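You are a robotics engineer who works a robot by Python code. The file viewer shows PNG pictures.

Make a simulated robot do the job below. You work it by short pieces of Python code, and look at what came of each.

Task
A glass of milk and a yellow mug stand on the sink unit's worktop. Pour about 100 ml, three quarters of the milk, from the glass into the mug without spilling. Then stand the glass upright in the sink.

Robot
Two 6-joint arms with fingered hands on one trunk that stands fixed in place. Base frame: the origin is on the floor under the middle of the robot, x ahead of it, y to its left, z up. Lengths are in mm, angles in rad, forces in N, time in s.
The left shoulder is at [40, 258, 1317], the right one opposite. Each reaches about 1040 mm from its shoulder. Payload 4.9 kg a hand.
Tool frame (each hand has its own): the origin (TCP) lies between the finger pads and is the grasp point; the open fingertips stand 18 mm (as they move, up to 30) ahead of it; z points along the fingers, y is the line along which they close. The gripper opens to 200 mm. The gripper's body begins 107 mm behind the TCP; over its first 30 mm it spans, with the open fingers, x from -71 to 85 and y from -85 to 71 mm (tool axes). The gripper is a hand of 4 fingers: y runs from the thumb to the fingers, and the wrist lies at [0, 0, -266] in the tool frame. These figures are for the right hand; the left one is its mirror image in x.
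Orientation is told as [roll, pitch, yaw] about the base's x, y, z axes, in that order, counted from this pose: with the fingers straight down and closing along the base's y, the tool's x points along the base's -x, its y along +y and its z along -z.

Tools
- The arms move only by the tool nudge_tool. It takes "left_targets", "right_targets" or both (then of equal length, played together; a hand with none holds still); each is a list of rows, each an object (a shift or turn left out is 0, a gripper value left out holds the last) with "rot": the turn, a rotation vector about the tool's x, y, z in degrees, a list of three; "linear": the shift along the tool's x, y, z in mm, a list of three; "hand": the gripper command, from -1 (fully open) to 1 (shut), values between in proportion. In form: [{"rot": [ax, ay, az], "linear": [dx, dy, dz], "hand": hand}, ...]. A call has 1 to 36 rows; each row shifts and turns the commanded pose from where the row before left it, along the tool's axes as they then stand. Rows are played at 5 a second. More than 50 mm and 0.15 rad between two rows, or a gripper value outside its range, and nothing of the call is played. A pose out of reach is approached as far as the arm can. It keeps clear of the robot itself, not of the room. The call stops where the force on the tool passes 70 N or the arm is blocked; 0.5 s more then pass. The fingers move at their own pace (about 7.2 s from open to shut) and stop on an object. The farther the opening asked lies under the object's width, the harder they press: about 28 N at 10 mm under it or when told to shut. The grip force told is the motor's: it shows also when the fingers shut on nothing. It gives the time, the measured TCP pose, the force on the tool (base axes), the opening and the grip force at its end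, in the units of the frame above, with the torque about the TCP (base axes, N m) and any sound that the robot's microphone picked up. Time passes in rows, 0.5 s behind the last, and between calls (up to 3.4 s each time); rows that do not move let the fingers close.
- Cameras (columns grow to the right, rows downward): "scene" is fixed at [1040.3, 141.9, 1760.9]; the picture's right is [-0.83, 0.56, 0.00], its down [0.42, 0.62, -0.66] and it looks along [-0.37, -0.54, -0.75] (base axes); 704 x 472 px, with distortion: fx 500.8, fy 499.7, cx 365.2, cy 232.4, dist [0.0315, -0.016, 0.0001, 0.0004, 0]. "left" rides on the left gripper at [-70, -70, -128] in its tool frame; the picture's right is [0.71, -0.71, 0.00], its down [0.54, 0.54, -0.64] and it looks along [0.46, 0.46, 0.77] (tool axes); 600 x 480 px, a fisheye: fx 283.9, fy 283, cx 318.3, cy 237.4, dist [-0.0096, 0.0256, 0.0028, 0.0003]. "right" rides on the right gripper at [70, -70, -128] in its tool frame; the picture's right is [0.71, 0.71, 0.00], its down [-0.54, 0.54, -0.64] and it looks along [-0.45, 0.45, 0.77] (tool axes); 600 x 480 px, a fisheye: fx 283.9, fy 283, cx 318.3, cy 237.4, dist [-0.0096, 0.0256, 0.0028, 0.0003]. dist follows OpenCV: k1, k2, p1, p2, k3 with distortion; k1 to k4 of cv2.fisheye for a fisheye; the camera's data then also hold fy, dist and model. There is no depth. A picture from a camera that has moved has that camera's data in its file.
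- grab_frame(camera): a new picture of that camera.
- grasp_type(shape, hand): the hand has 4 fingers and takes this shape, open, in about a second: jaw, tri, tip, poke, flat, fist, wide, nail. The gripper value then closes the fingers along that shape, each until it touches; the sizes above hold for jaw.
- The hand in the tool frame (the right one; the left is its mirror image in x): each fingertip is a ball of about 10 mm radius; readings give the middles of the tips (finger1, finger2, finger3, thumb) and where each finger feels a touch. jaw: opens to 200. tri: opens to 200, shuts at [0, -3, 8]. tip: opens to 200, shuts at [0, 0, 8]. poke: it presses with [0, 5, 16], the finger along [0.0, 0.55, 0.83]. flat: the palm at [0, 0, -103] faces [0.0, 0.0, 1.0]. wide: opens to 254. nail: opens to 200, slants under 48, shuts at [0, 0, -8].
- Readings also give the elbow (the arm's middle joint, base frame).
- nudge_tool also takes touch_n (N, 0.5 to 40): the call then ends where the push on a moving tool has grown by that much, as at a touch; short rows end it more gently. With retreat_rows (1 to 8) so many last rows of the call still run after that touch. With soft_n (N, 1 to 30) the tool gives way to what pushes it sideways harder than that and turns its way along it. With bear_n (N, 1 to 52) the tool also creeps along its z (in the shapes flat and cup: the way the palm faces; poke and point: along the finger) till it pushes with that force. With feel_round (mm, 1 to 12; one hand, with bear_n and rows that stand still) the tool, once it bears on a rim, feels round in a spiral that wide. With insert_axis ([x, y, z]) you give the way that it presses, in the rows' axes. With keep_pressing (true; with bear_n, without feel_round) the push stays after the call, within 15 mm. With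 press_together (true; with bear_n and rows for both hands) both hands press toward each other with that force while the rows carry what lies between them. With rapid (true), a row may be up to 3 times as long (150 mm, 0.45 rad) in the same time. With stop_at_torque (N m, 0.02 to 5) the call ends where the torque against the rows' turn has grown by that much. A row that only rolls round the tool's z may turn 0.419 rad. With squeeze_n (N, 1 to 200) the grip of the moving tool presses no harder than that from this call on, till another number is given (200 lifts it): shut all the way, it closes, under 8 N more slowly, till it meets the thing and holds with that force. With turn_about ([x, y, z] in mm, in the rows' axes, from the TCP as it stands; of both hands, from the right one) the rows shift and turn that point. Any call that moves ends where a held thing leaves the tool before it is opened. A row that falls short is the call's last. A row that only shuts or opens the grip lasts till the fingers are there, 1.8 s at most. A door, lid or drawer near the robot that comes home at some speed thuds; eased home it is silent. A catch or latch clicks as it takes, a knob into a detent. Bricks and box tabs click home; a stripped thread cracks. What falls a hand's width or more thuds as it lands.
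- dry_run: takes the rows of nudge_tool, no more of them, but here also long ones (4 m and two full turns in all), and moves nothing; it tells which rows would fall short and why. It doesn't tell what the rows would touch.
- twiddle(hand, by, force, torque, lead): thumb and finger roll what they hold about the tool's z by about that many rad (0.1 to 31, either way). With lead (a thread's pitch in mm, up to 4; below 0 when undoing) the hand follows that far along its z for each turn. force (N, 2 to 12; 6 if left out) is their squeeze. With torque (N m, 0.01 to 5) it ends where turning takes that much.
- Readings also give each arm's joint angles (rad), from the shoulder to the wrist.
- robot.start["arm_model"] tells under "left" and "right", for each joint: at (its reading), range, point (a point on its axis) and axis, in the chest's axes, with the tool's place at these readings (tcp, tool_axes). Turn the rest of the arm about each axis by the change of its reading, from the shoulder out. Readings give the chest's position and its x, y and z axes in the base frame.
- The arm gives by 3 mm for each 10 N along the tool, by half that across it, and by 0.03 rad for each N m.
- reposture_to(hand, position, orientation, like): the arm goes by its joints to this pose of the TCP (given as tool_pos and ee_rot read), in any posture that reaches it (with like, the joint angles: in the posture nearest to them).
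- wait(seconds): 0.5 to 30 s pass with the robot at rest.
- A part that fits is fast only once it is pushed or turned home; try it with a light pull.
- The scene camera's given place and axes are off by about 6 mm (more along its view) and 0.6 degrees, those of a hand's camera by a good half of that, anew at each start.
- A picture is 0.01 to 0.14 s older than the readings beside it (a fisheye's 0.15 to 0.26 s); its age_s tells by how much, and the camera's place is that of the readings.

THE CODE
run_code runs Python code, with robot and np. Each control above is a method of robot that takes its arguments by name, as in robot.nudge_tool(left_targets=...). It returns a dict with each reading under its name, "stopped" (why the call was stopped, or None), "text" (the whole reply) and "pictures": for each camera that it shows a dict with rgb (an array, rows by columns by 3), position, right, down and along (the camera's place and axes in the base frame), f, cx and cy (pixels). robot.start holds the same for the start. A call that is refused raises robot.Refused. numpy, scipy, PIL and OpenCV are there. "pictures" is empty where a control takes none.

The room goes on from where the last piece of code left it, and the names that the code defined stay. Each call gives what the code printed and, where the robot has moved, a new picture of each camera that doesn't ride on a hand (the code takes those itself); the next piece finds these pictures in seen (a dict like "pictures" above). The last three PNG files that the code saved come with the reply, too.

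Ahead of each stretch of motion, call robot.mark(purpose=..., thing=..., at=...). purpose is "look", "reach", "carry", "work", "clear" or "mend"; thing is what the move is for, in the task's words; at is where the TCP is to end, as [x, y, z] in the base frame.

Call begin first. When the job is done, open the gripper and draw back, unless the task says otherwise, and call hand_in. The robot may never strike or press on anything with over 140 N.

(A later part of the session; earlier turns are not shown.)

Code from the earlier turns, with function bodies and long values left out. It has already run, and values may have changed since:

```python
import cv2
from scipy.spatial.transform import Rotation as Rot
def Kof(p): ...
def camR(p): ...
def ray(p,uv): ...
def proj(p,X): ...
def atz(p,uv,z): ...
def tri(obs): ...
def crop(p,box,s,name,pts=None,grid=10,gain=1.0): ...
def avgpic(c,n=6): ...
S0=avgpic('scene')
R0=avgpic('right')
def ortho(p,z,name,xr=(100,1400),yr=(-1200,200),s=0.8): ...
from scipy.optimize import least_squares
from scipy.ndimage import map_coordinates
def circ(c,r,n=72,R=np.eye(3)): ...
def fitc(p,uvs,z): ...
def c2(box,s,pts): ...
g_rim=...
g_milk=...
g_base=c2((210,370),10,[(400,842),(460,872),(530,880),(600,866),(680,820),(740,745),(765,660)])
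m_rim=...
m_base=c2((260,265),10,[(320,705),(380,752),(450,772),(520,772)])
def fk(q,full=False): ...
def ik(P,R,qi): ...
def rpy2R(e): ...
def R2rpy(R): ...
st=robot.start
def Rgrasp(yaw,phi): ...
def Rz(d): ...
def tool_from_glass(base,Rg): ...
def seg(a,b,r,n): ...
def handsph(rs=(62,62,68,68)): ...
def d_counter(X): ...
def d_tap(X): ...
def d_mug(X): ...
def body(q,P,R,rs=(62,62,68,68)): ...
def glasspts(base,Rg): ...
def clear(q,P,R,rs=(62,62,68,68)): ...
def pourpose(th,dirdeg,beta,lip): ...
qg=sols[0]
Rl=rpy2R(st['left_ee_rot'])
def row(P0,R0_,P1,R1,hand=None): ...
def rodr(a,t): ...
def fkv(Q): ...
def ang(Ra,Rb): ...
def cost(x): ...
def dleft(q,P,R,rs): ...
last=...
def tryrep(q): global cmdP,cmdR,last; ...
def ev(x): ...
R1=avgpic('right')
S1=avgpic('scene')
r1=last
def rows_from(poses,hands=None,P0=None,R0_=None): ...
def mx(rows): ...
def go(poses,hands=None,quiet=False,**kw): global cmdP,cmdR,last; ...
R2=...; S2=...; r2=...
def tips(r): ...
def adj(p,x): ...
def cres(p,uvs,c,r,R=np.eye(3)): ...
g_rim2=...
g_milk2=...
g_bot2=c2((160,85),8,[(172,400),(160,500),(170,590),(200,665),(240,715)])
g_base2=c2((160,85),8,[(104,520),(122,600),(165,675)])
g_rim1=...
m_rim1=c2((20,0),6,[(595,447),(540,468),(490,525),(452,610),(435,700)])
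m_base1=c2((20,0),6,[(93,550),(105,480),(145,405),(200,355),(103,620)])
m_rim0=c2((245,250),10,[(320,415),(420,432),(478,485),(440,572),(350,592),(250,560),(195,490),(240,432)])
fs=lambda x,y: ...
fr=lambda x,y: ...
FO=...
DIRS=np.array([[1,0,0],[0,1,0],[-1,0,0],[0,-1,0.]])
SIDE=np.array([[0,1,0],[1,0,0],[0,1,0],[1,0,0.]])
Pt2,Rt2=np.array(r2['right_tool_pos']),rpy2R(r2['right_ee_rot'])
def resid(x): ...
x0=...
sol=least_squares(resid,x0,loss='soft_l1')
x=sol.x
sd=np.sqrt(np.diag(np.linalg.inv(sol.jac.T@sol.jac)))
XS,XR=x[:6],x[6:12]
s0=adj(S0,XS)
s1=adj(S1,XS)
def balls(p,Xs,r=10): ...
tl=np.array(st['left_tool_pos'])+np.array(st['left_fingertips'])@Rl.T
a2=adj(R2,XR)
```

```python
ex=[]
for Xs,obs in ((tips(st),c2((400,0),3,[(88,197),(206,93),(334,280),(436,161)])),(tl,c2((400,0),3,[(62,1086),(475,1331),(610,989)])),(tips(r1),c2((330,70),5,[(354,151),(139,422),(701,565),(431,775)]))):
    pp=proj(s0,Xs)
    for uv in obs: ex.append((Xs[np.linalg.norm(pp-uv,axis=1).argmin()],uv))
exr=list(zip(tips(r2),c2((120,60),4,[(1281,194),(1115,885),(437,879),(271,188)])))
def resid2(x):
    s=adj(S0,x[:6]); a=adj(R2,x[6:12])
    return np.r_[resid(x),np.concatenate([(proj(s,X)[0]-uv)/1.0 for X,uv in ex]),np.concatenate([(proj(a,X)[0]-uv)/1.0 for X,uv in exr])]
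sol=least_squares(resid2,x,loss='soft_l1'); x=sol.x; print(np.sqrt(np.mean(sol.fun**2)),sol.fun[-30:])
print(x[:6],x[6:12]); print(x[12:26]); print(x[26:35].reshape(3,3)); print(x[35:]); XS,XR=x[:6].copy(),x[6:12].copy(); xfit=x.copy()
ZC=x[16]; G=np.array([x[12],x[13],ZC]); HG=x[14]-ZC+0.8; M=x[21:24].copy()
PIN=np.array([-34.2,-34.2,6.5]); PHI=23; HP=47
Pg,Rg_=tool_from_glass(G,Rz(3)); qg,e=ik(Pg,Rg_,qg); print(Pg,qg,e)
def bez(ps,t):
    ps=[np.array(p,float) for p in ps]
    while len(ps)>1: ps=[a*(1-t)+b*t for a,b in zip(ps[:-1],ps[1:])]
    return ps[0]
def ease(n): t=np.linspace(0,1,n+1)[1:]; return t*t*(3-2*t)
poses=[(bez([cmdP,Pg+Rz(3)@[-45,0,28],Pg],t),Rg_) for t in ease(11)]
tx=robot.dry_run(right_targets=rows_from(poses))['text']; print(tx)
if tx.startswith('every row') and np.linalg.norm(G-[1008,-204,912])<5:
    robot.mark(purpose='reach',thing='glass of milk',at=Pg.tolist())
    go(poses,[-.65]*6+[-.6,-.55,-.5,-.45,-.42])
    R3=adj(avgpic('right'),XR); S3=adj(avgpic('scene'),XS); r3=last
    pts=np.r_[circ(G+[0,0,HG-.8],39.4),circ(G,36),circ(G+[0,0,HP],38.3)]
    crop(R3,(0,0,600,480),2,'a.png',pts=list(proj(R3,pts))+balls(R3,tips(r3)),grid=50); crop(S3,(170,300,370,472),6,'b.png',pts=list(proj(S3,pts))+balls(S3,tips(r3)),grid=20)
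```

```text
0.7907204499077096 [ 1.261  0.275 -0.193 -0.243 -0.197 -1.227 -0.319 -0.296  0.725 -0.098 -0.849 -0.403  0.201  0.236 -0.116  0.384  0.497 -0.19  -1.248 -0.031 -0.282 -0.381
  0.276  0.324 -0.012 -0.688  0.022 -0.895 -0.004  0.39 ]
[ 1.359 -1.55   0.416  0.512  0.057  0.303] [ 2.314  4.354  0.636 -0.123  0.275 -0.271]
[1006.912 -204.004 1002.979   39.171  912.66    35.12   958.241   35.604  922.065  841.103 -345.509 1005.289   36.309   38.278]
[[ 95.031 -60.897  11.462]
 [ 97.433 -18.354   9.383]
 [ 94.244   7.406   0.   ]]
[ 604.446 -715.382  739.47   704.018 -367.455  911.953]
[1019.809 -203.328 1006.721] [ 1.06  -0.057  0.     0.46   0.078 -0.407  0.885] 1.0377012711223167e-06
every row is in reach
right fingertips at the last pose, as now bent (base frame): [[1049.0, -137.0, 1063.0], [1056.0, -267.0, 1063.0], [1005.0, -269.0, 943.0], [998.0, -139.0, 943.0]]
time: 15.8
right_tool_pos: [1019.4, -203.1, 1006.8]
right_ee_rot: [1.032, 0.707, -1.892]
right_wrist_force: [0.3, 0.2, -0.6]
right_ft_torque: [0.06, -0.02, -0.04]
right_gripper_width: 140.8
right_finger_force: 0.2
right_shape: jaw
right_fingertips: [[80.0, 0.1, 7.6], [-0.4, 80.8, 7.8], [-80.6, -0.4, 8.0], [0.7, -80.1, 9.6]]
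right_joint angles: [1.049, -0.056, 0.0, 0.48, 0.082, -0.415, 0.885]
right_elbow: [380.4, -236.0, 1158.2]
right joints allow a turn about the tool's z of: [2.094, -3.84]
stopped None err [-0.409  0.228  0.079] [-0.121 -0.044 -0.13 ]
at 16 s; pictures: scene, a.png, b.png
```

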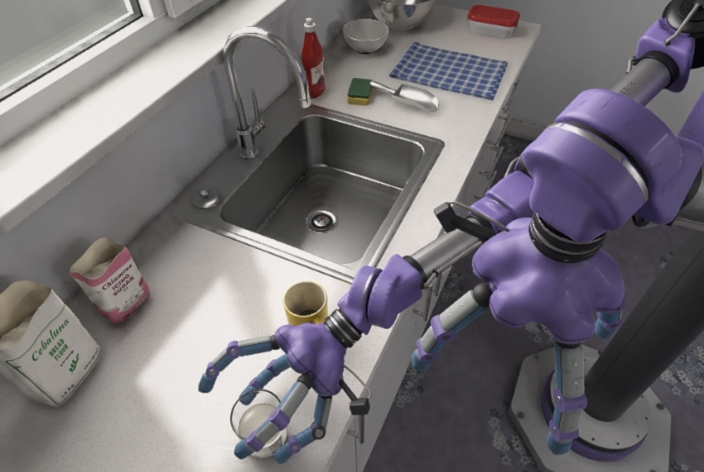

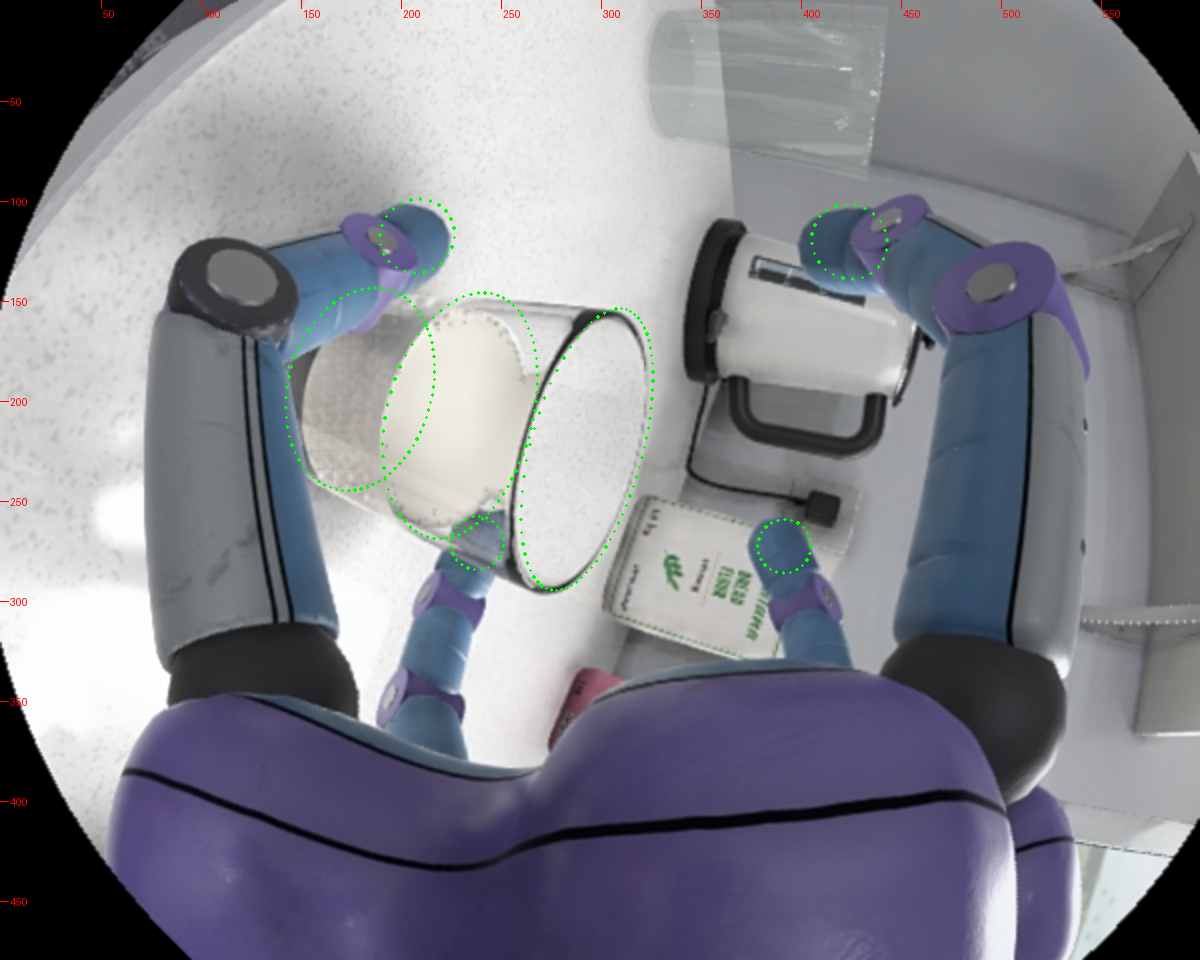

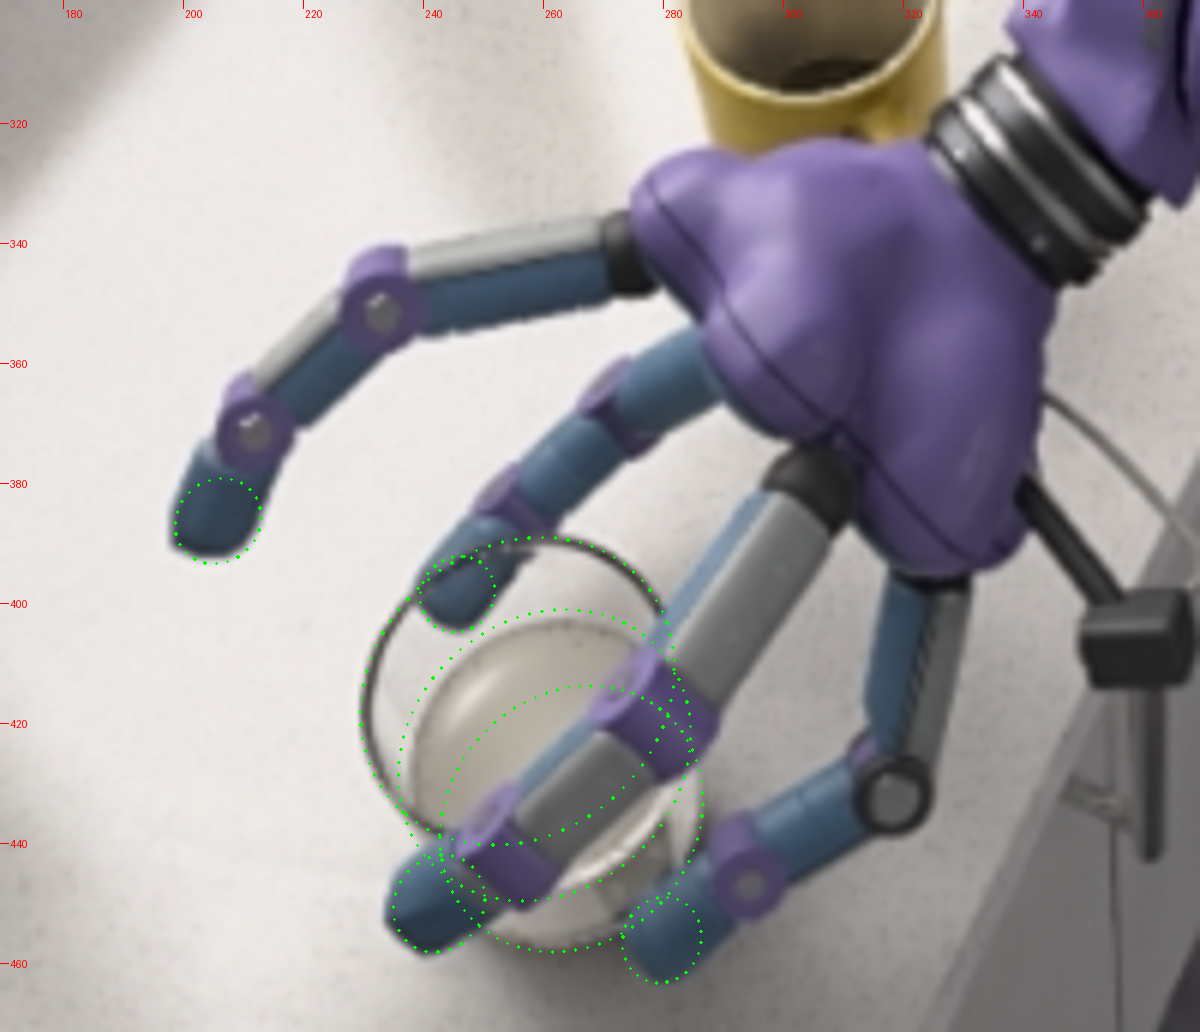

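```python
robot.mark(purpose='reach',thing='glass of milk',at=Pg.tolist())
go([(cmdP,cmdR)]*5,-0.03,squeeze_n=20)
def look(name='',box=(170,300,370,472)):
    a=adj(avgpic('right'),XR); s=adj(avgpic('scene'),XS); return a,s,last
R4,S4,r4=look()
crop(R4,(0,0,600,480),2,'a.png',pts=list(proj(R4,pts))+balls(R4,tips(r4)),grid=50); crop(S4,(170,300,370,472),6,'b.png',pts=list(proj(S4,pts))+balls(S4,tips(r4)),grid=20)
print(tips(r4)-G)
```

```text
time: 18.2
right_tool_pos: [1019.6, -203.2, 1006.8]
right_ee_rot: [1.03, 0.71, -1.89]
right_wrist_force: [0.0, 0.2, -0.4]
right_mean force: [0.14, 0.33, -0.15]
right_ft_torque: [-0.01, -0.05, 0.01]
right_gripper_width: 102.5
right_finger_force: 1.3
right_shape: jaw
right_fingertips: [[58.7, 0.5, 6.6], [-0.1, 59.1, 7.3], [-63.4, 1.5, 8.5], [0.4, -61.9, 8.0]]
right_touch: [-, -, [-58.0, -4.7, 9.4], [-5.2, -55.9, 8.0]]
right_joint angles: [1.049, -0.056, 0.0, 0.478, 0.08, -0.414, 0.885]
right_elbow: [380.9, -239.6, 1158.4]
right joints allow a turn about the tool's z of: [2.094, -3.84]
stopped None err [-0.209  0.128  0.079] [ 0.069 -0.016  0.059]
[[ 32.882  43.052 130.151]
 [ 37.9   -39.812 129.648]
 [  5.884 -45.464  50.47 ]
 [  0.735  44.332  51.034]]
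at 18 s; pictures: scene, a.png, b.png
```

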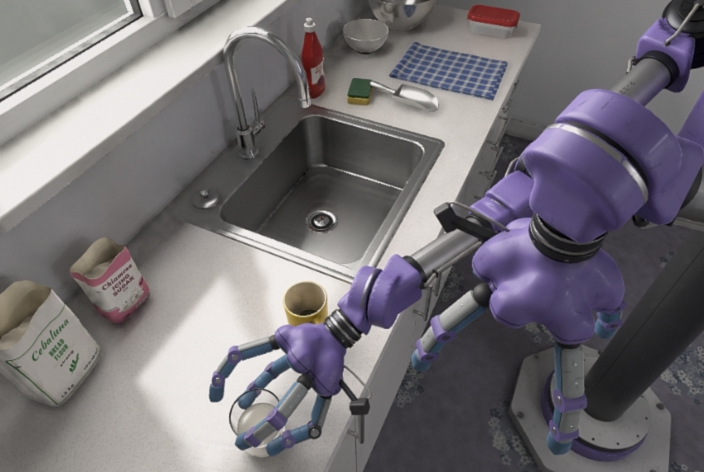

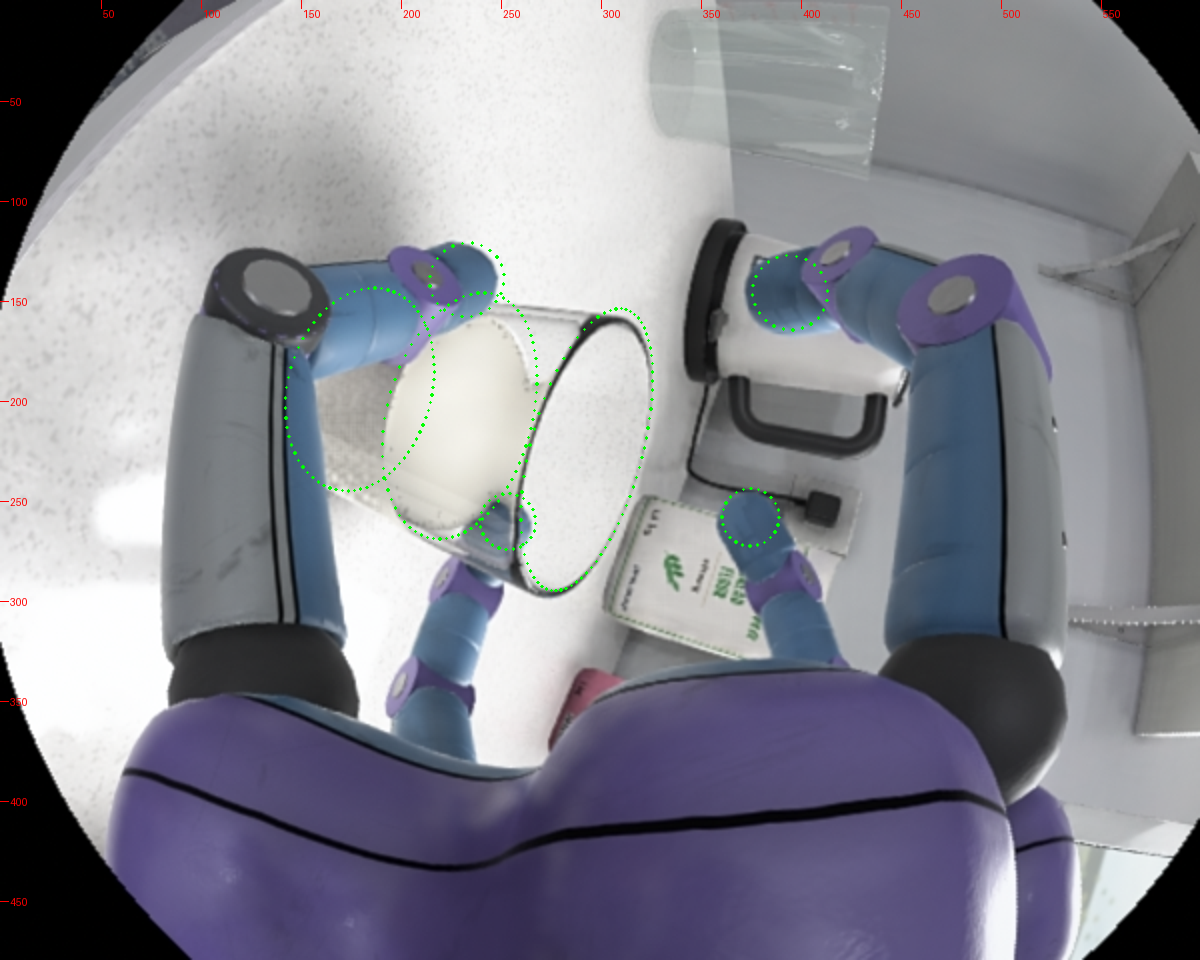

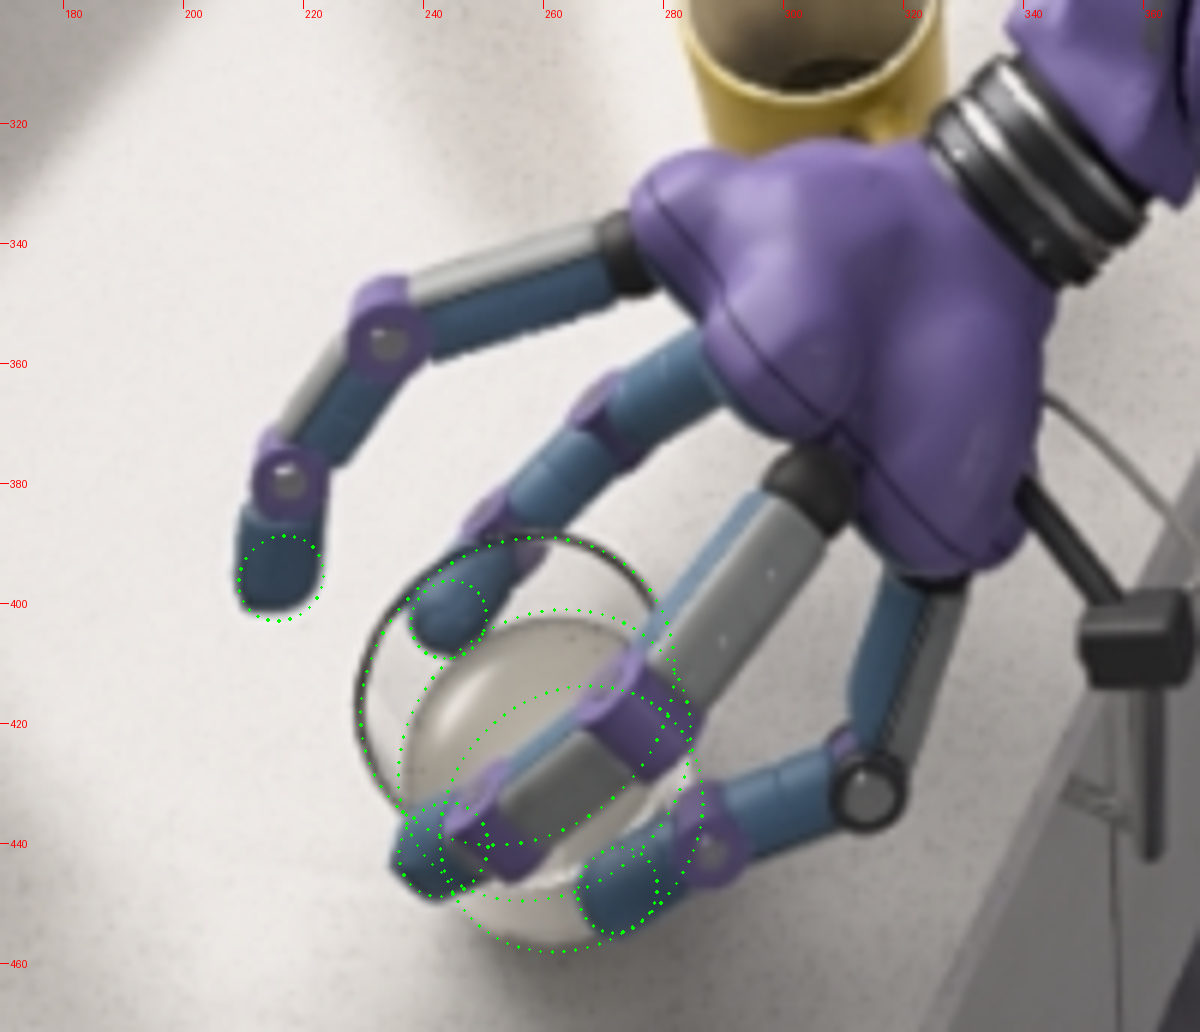

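```python
go([(cmdP,cmdR)]*4,0.17)
R4,S4,r4=look()
crop(R4,(0,0,600,480),2,'a.png',pts=list(proj(R4,pts))+balls(R4,tips(r4)),grid=50); crop(S4,(170,300,370,472),6,'b.png',pts=list(proj(S4,pts))+balls(S4,tips(r4)),grid=20)
print(tips(r4)-G)
```

```text
time: 20.5
right_tool_pos: [1020.1, -203.1, 1006.3]
right_ee_rot: [1.033, 0.711, -1.892]
right_wrist_force: [1.2, 0.1, 0.2]
right_mean force: [0.04, 0.18, -0.07]
right_ft_torque: [0.01, -0.03, -0.02]
right_gripper_width: 88.3
right_finger_force: 15.1
right_shape: jaw
right_fingertips: [[36.6, 0.0, 3.8], [-0.1, 37.0, 3.2], [-57.8, 6.3, 7.2], [0.6, -57.8, 8.2]]
right_touch: [-, -, [-53.7, 2.1, 8.0], [-3.6, -53.3, 7.0]]
right_joint angles: [1.049, -0.056, 0.0, 0.478, 0.082, -0.414, 0.885]
right_elbow: [380.9, -239.6, 1158.4]
right joints allow a turn about the tool's z of: [2.094, -3.84]
stopped None err [ 0.291  0.228 -0.421] [ 0.083 -0.158 -0.168]
[[ 25.441  27.393 116.05 ]
 [ 27.546 -24.681 116.411]
 [  7.936 -44.69   57.225]
 [  3.013  41.799  53.236]]
at 21 s; pictures: scene, a.png, b.png
```

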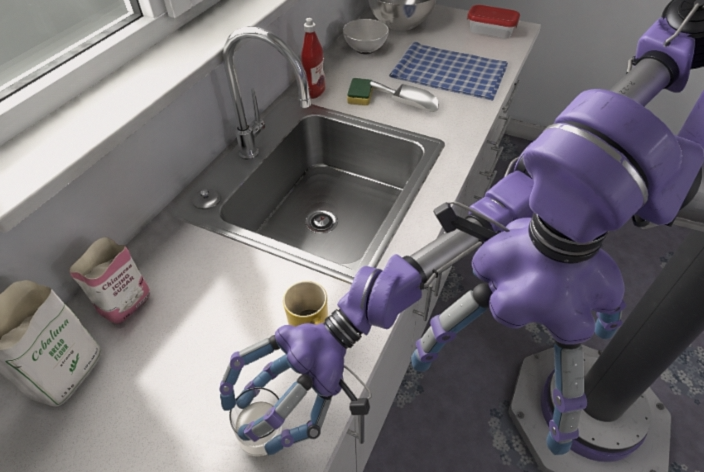

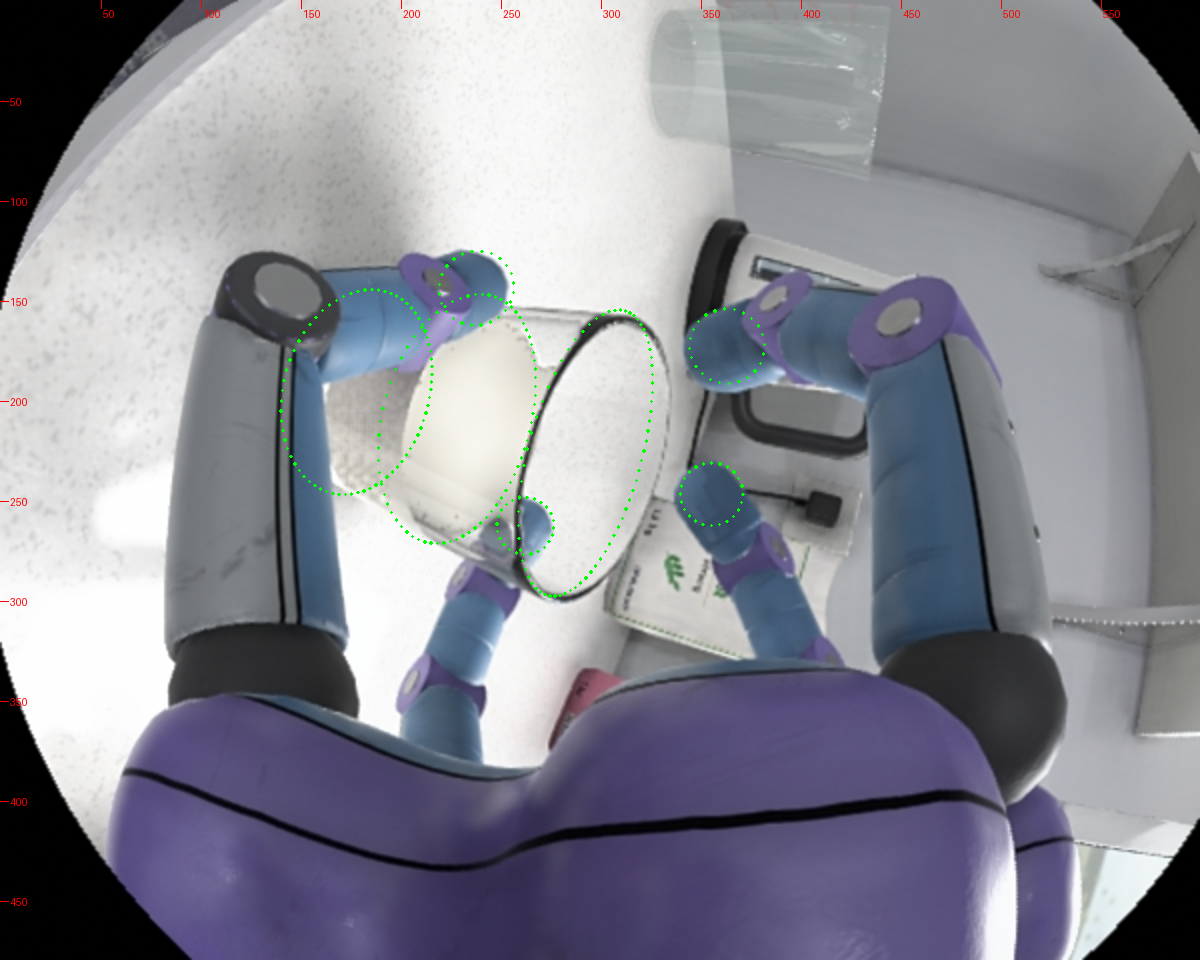

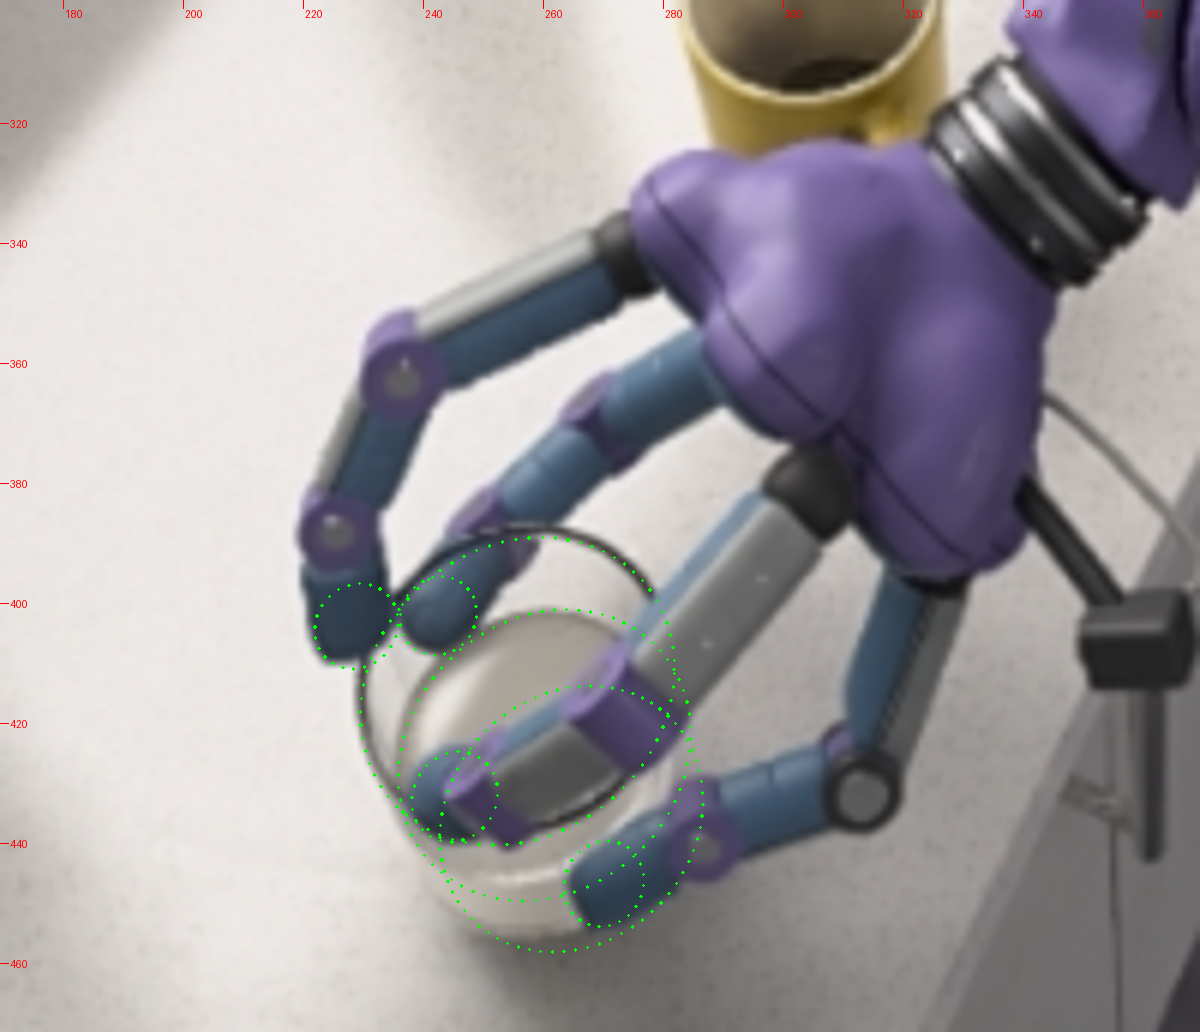

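```python
robot.mark(purpose='carry',thing='glass of milk',at=[830,-320,1090])
P_=cmdP.copy()
go([(bez([P_,P_+[-3,0,25],P_+[-18,-2,40]],t),cmdR) for t in ease(6)]+[(P_+[-18,-2,40],cmdR)]*3)
R5,S5,r5=look()
crop(R5,(130,110,400,320),5,'a.png',grid=20); crop(S5,(200,350,330,472),8,'b.png')
```

```text
time: 22.7
right_tool_pos: [1001.6, -204.9, 1046.8]
right_ee_rot: [1.033, 0.711, -1.892]
right_wrist_force: [0.2, 0.1, -3.3]
right_mean force: [0.09, 0.22, -4.0]
right_ft_torque: [0.03, -0.03, -0.01]
right_gripper_width: 88.3
right_finger_force: 15.0
right_shape: jaw
right_fingertips: [[35.4, -0.4, 3.3], [0.3, 34.3, 1.1], [-57.8, 6.3, 7.2], [0.6, -57.8, 8.2]]
right_touch: [-, -, [-53.1, 2.1, 8.3], [-4.3, -53.1, 7.6]]
right_joint angles: [0.935, -0.059, 0.0, 0.789, 0.147, -0.644, 0.934]
right_elbow: [359.9, -237.4, 1120.9]
right joints allow a turn about the tool's z of: [2.094, -3.84]
stopped None err [-0.209  0.428  0.079] [ 0.083 -0.158 -0.168]
at 23 s; pictures: scene, a.png, b.png
```

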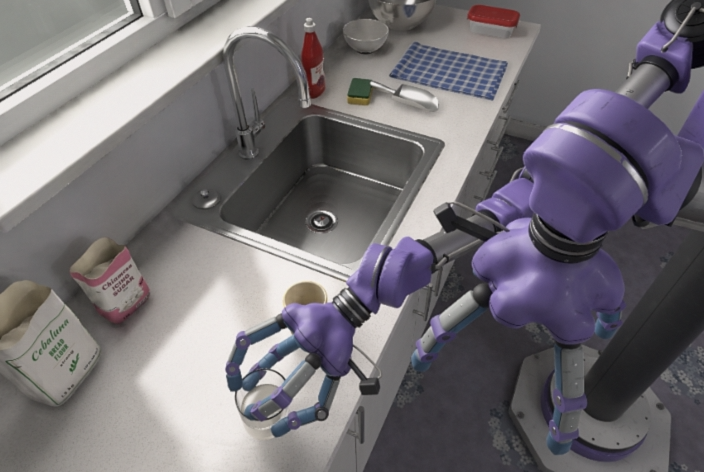

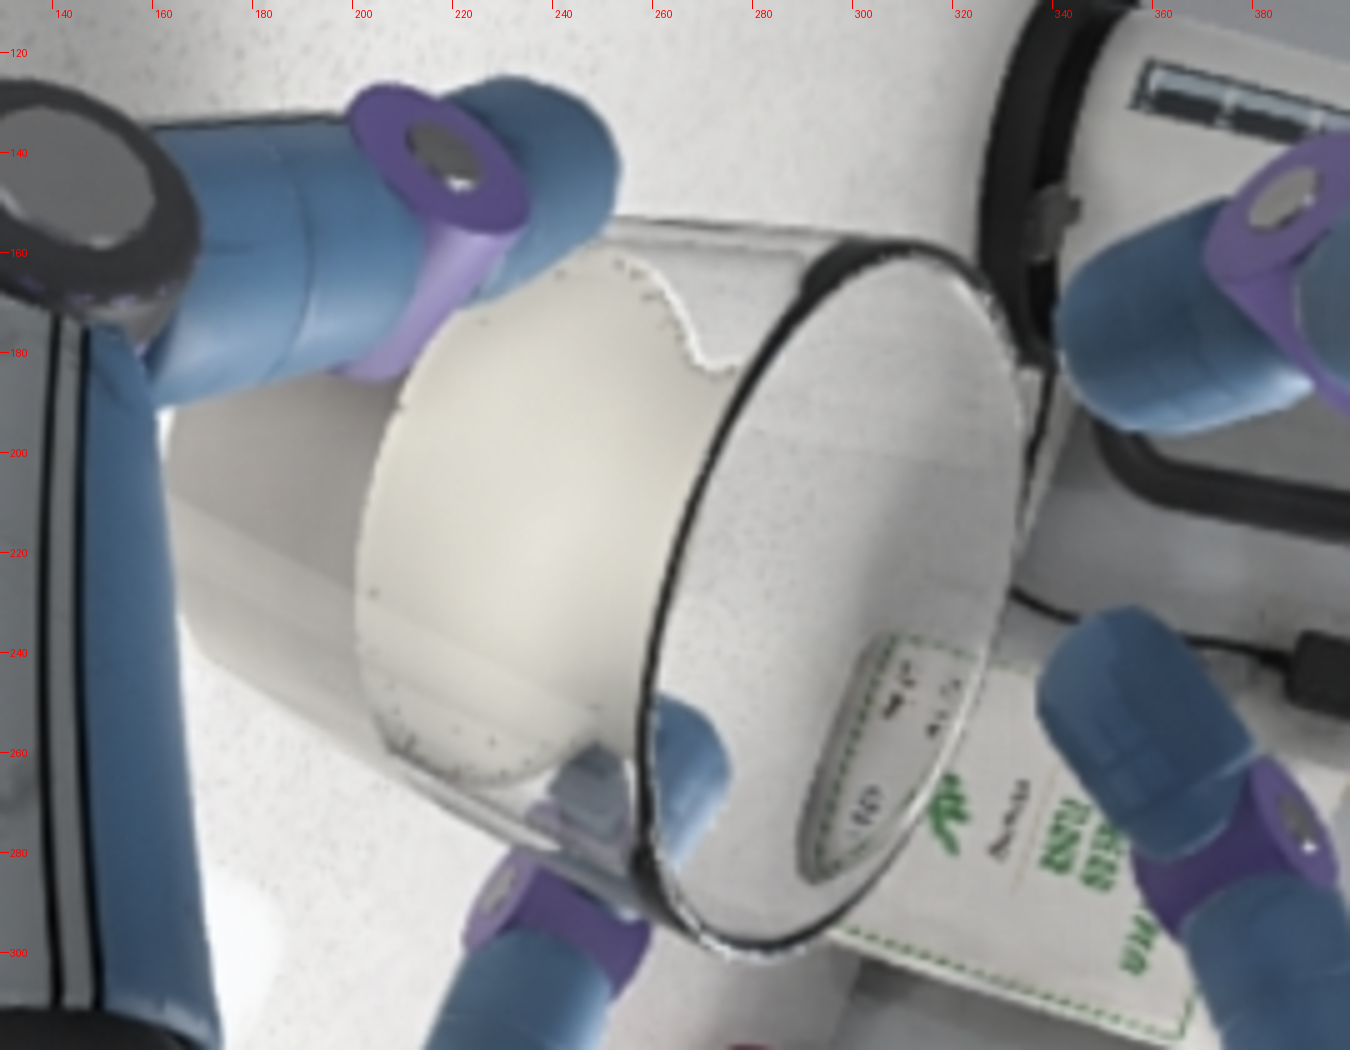

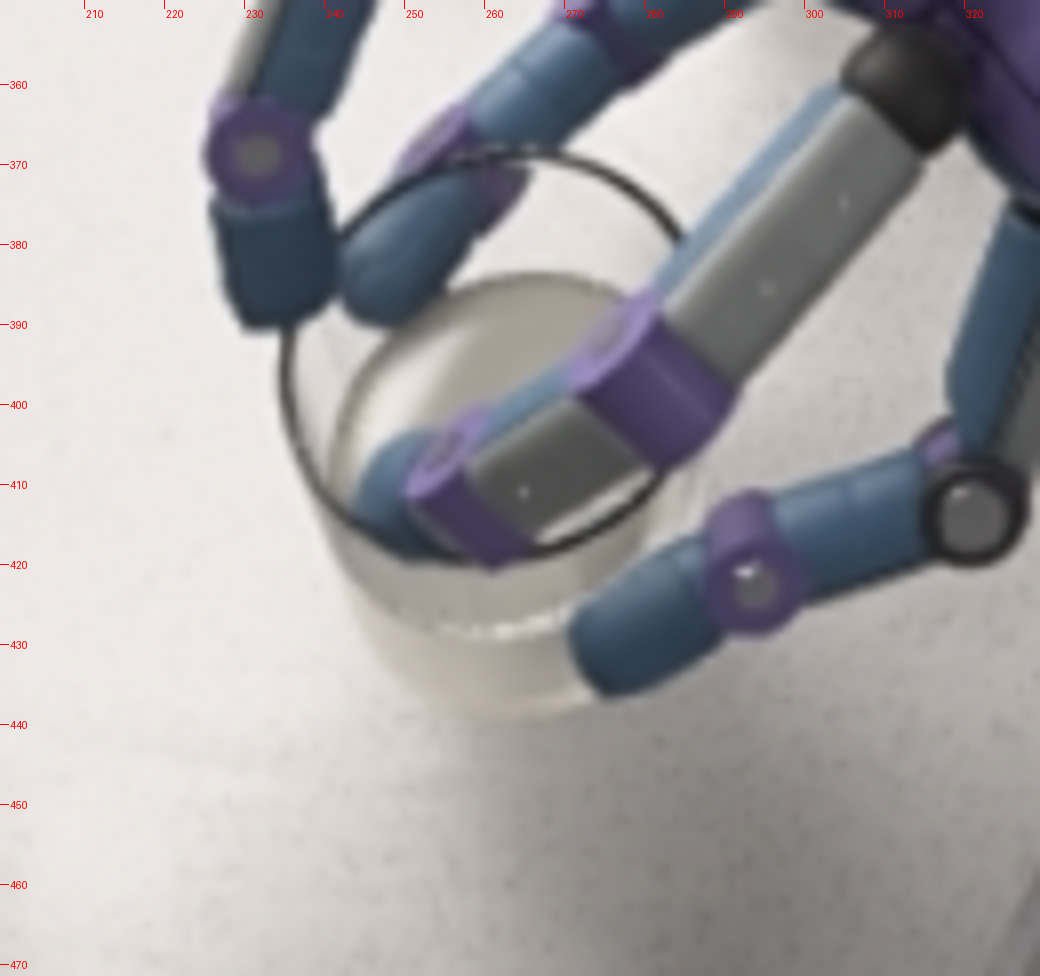

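```python
def tool(r): return np.array(r['right_tool_pos']),rpy2R(r['right_ee_rot'])
def fitrim(obs,c0,R0g,r=39.2):
    def f(x):
        R=Rot.from_rotvec(R0g@np.r_[np.radians(x[3:]),0]).as_matrix()@R0g
        return np.concatenate([w*cres(p,uv,x[:3],r,R) for p,uv,w in obs])
    s=least_squares(f,np.r_[c0,0,0],loss='soft_l1',f_scale=.5); R=Rot.from_rotvec(R0g@np.r_[np.radians(s.x[3:]),0]).as_matrix()@R0g
    return s.x[:3],R,np.sqrt(np.mean(s.fun**2))
h5=c2((130,110),5,[(900,247),(960,272),(1005,345),(1023,430),(1020,520),(990,650),(935,785),(870,880),(810,935),(760,948),(700,930),(650,865),(643,750),(660,620),(690,510),(740,400),(800,305)])
s5=c2((200,350),8,[(520,153),(600,168),(670,222),(440,166),(370,212),(288,340),(287,400),(305,465),(345,520),(560,545),(620,518),(660,475)])
c0=G+[-18,-2,40+92]
for ob in ([(R5,h5,1)],[(S5,s5,1)],[(R5,h5,1),(S5,s5,1)]):
    c,Rr,e=fitrim(ob,c0,Rz(3)); print(c,Rr[:,2],np.degrees(np.arccos(Rr[2,2])),e)
def darkpts(p,c,R,r=39.2,n=72,w=5,minc=12):
    g=cv2.GaussianBlur(p['rgb'].astype(np.float32).mean(2),(0,0),.6); C=proj(p,circ(c,r,n,R)); T=np.roll(C,-1,0)-np.roll(C,1,0); Nn=np.c_[T[:,1],-T[:,0]]/np.linalg.norm(T,axis=1)[:,None]
    o=[]; s=np.arange(-w,w+.01,.1)
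    for a,nn in zip(C,Nn):
        v=lambda d:map_coordinates(g,((a+(s+d)[:,None]*nn)[:,::-1]).T,order=1)
        sc=np.minimum(v(-2.5),v(2.5))-v(0); i=sc.argmax()
        if sc[i]>minc and 0<i<len(s)-1: o.append(a+s[i]*nn)
    return np.array(o)
d3=darkpts(R3,G+[0,0,88],np.eye(3)); c3,Rr3,e=fitrim([(R3,d3,1)],G+[0,0,88],Rz(3)); print('standing ref',c3,Rr3[:,2],e,len(d3))
d5=darkpts(R5,c,Rr); c5,Rr5,e=fitrim([(R5,d5,1)],c,Rz(3)); print('auto',c5,Rr5[:,2],e,len(d5))
def gl(c,R): return np.r_[circ(c,39.2,72,R),circ(c-R[:,2]*90.3,35.3,72,R)]
crop(R5,(130,110,400,320),5,'a.png',pts=proj(R5,gl(c,Rr)),grid=20); crop(S5,(200,350,330,472),8,'b.png',pts=proj(S5,gl(c,Rr)))
def vol(th,rb=33.6,rt=38.2,H=81.5):
    z=(np.arange(400)+.5)/400*H; r=rb+(rt-rb)*z/H; x0=rt-(H-z)/np.tan(np.radians(th)); u=np.clip(x0/r,-1,1)
    return (r*r*(np.arccos(u)-u*np.sqrt(1-u*u))).sum()*H/400/1000
print('V0',np.pi*36.2*(33.6**2+33.6*35.6+35.6**2)/3/1000)
print([(t,round(vol(t))) for t in (45,48,50,52,55,60,65,68,70,71,72,73,74,76)])
```

```text
[ 988.26  -206.305 1046.016] [-0.084  0.05   0.995] 5.620355579185589 0.7585047428488157
[ 987.283 -211.657 1036.189] [-0.02   0.084  0.996] 4.9336839795522325 0.22010739376734742
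[ 987.963 -206.288 1046.129] [-0.083  0.049  0.995] 5.526133976993367 0.6588596859860546
standing ref [1006.826 -205.972 1000.427] [-0.008  0.004  1.   ] 0.9680602651752404 57
auto [ 988.279 -205.913 1046.497] [-0.101  0.047  0.994] 1.59160429754862 56
V0 136.18571256576368
[(45, 169), (48, 153), (50, 141), (52, 130), (55, 112), (60, 86), (65, 62), (68, 50), (70, 42), (71, 38), (72, 35), (73, 31), (74, 28), (76, 22)]
at 23 s; pictures: a.png, b.png
```

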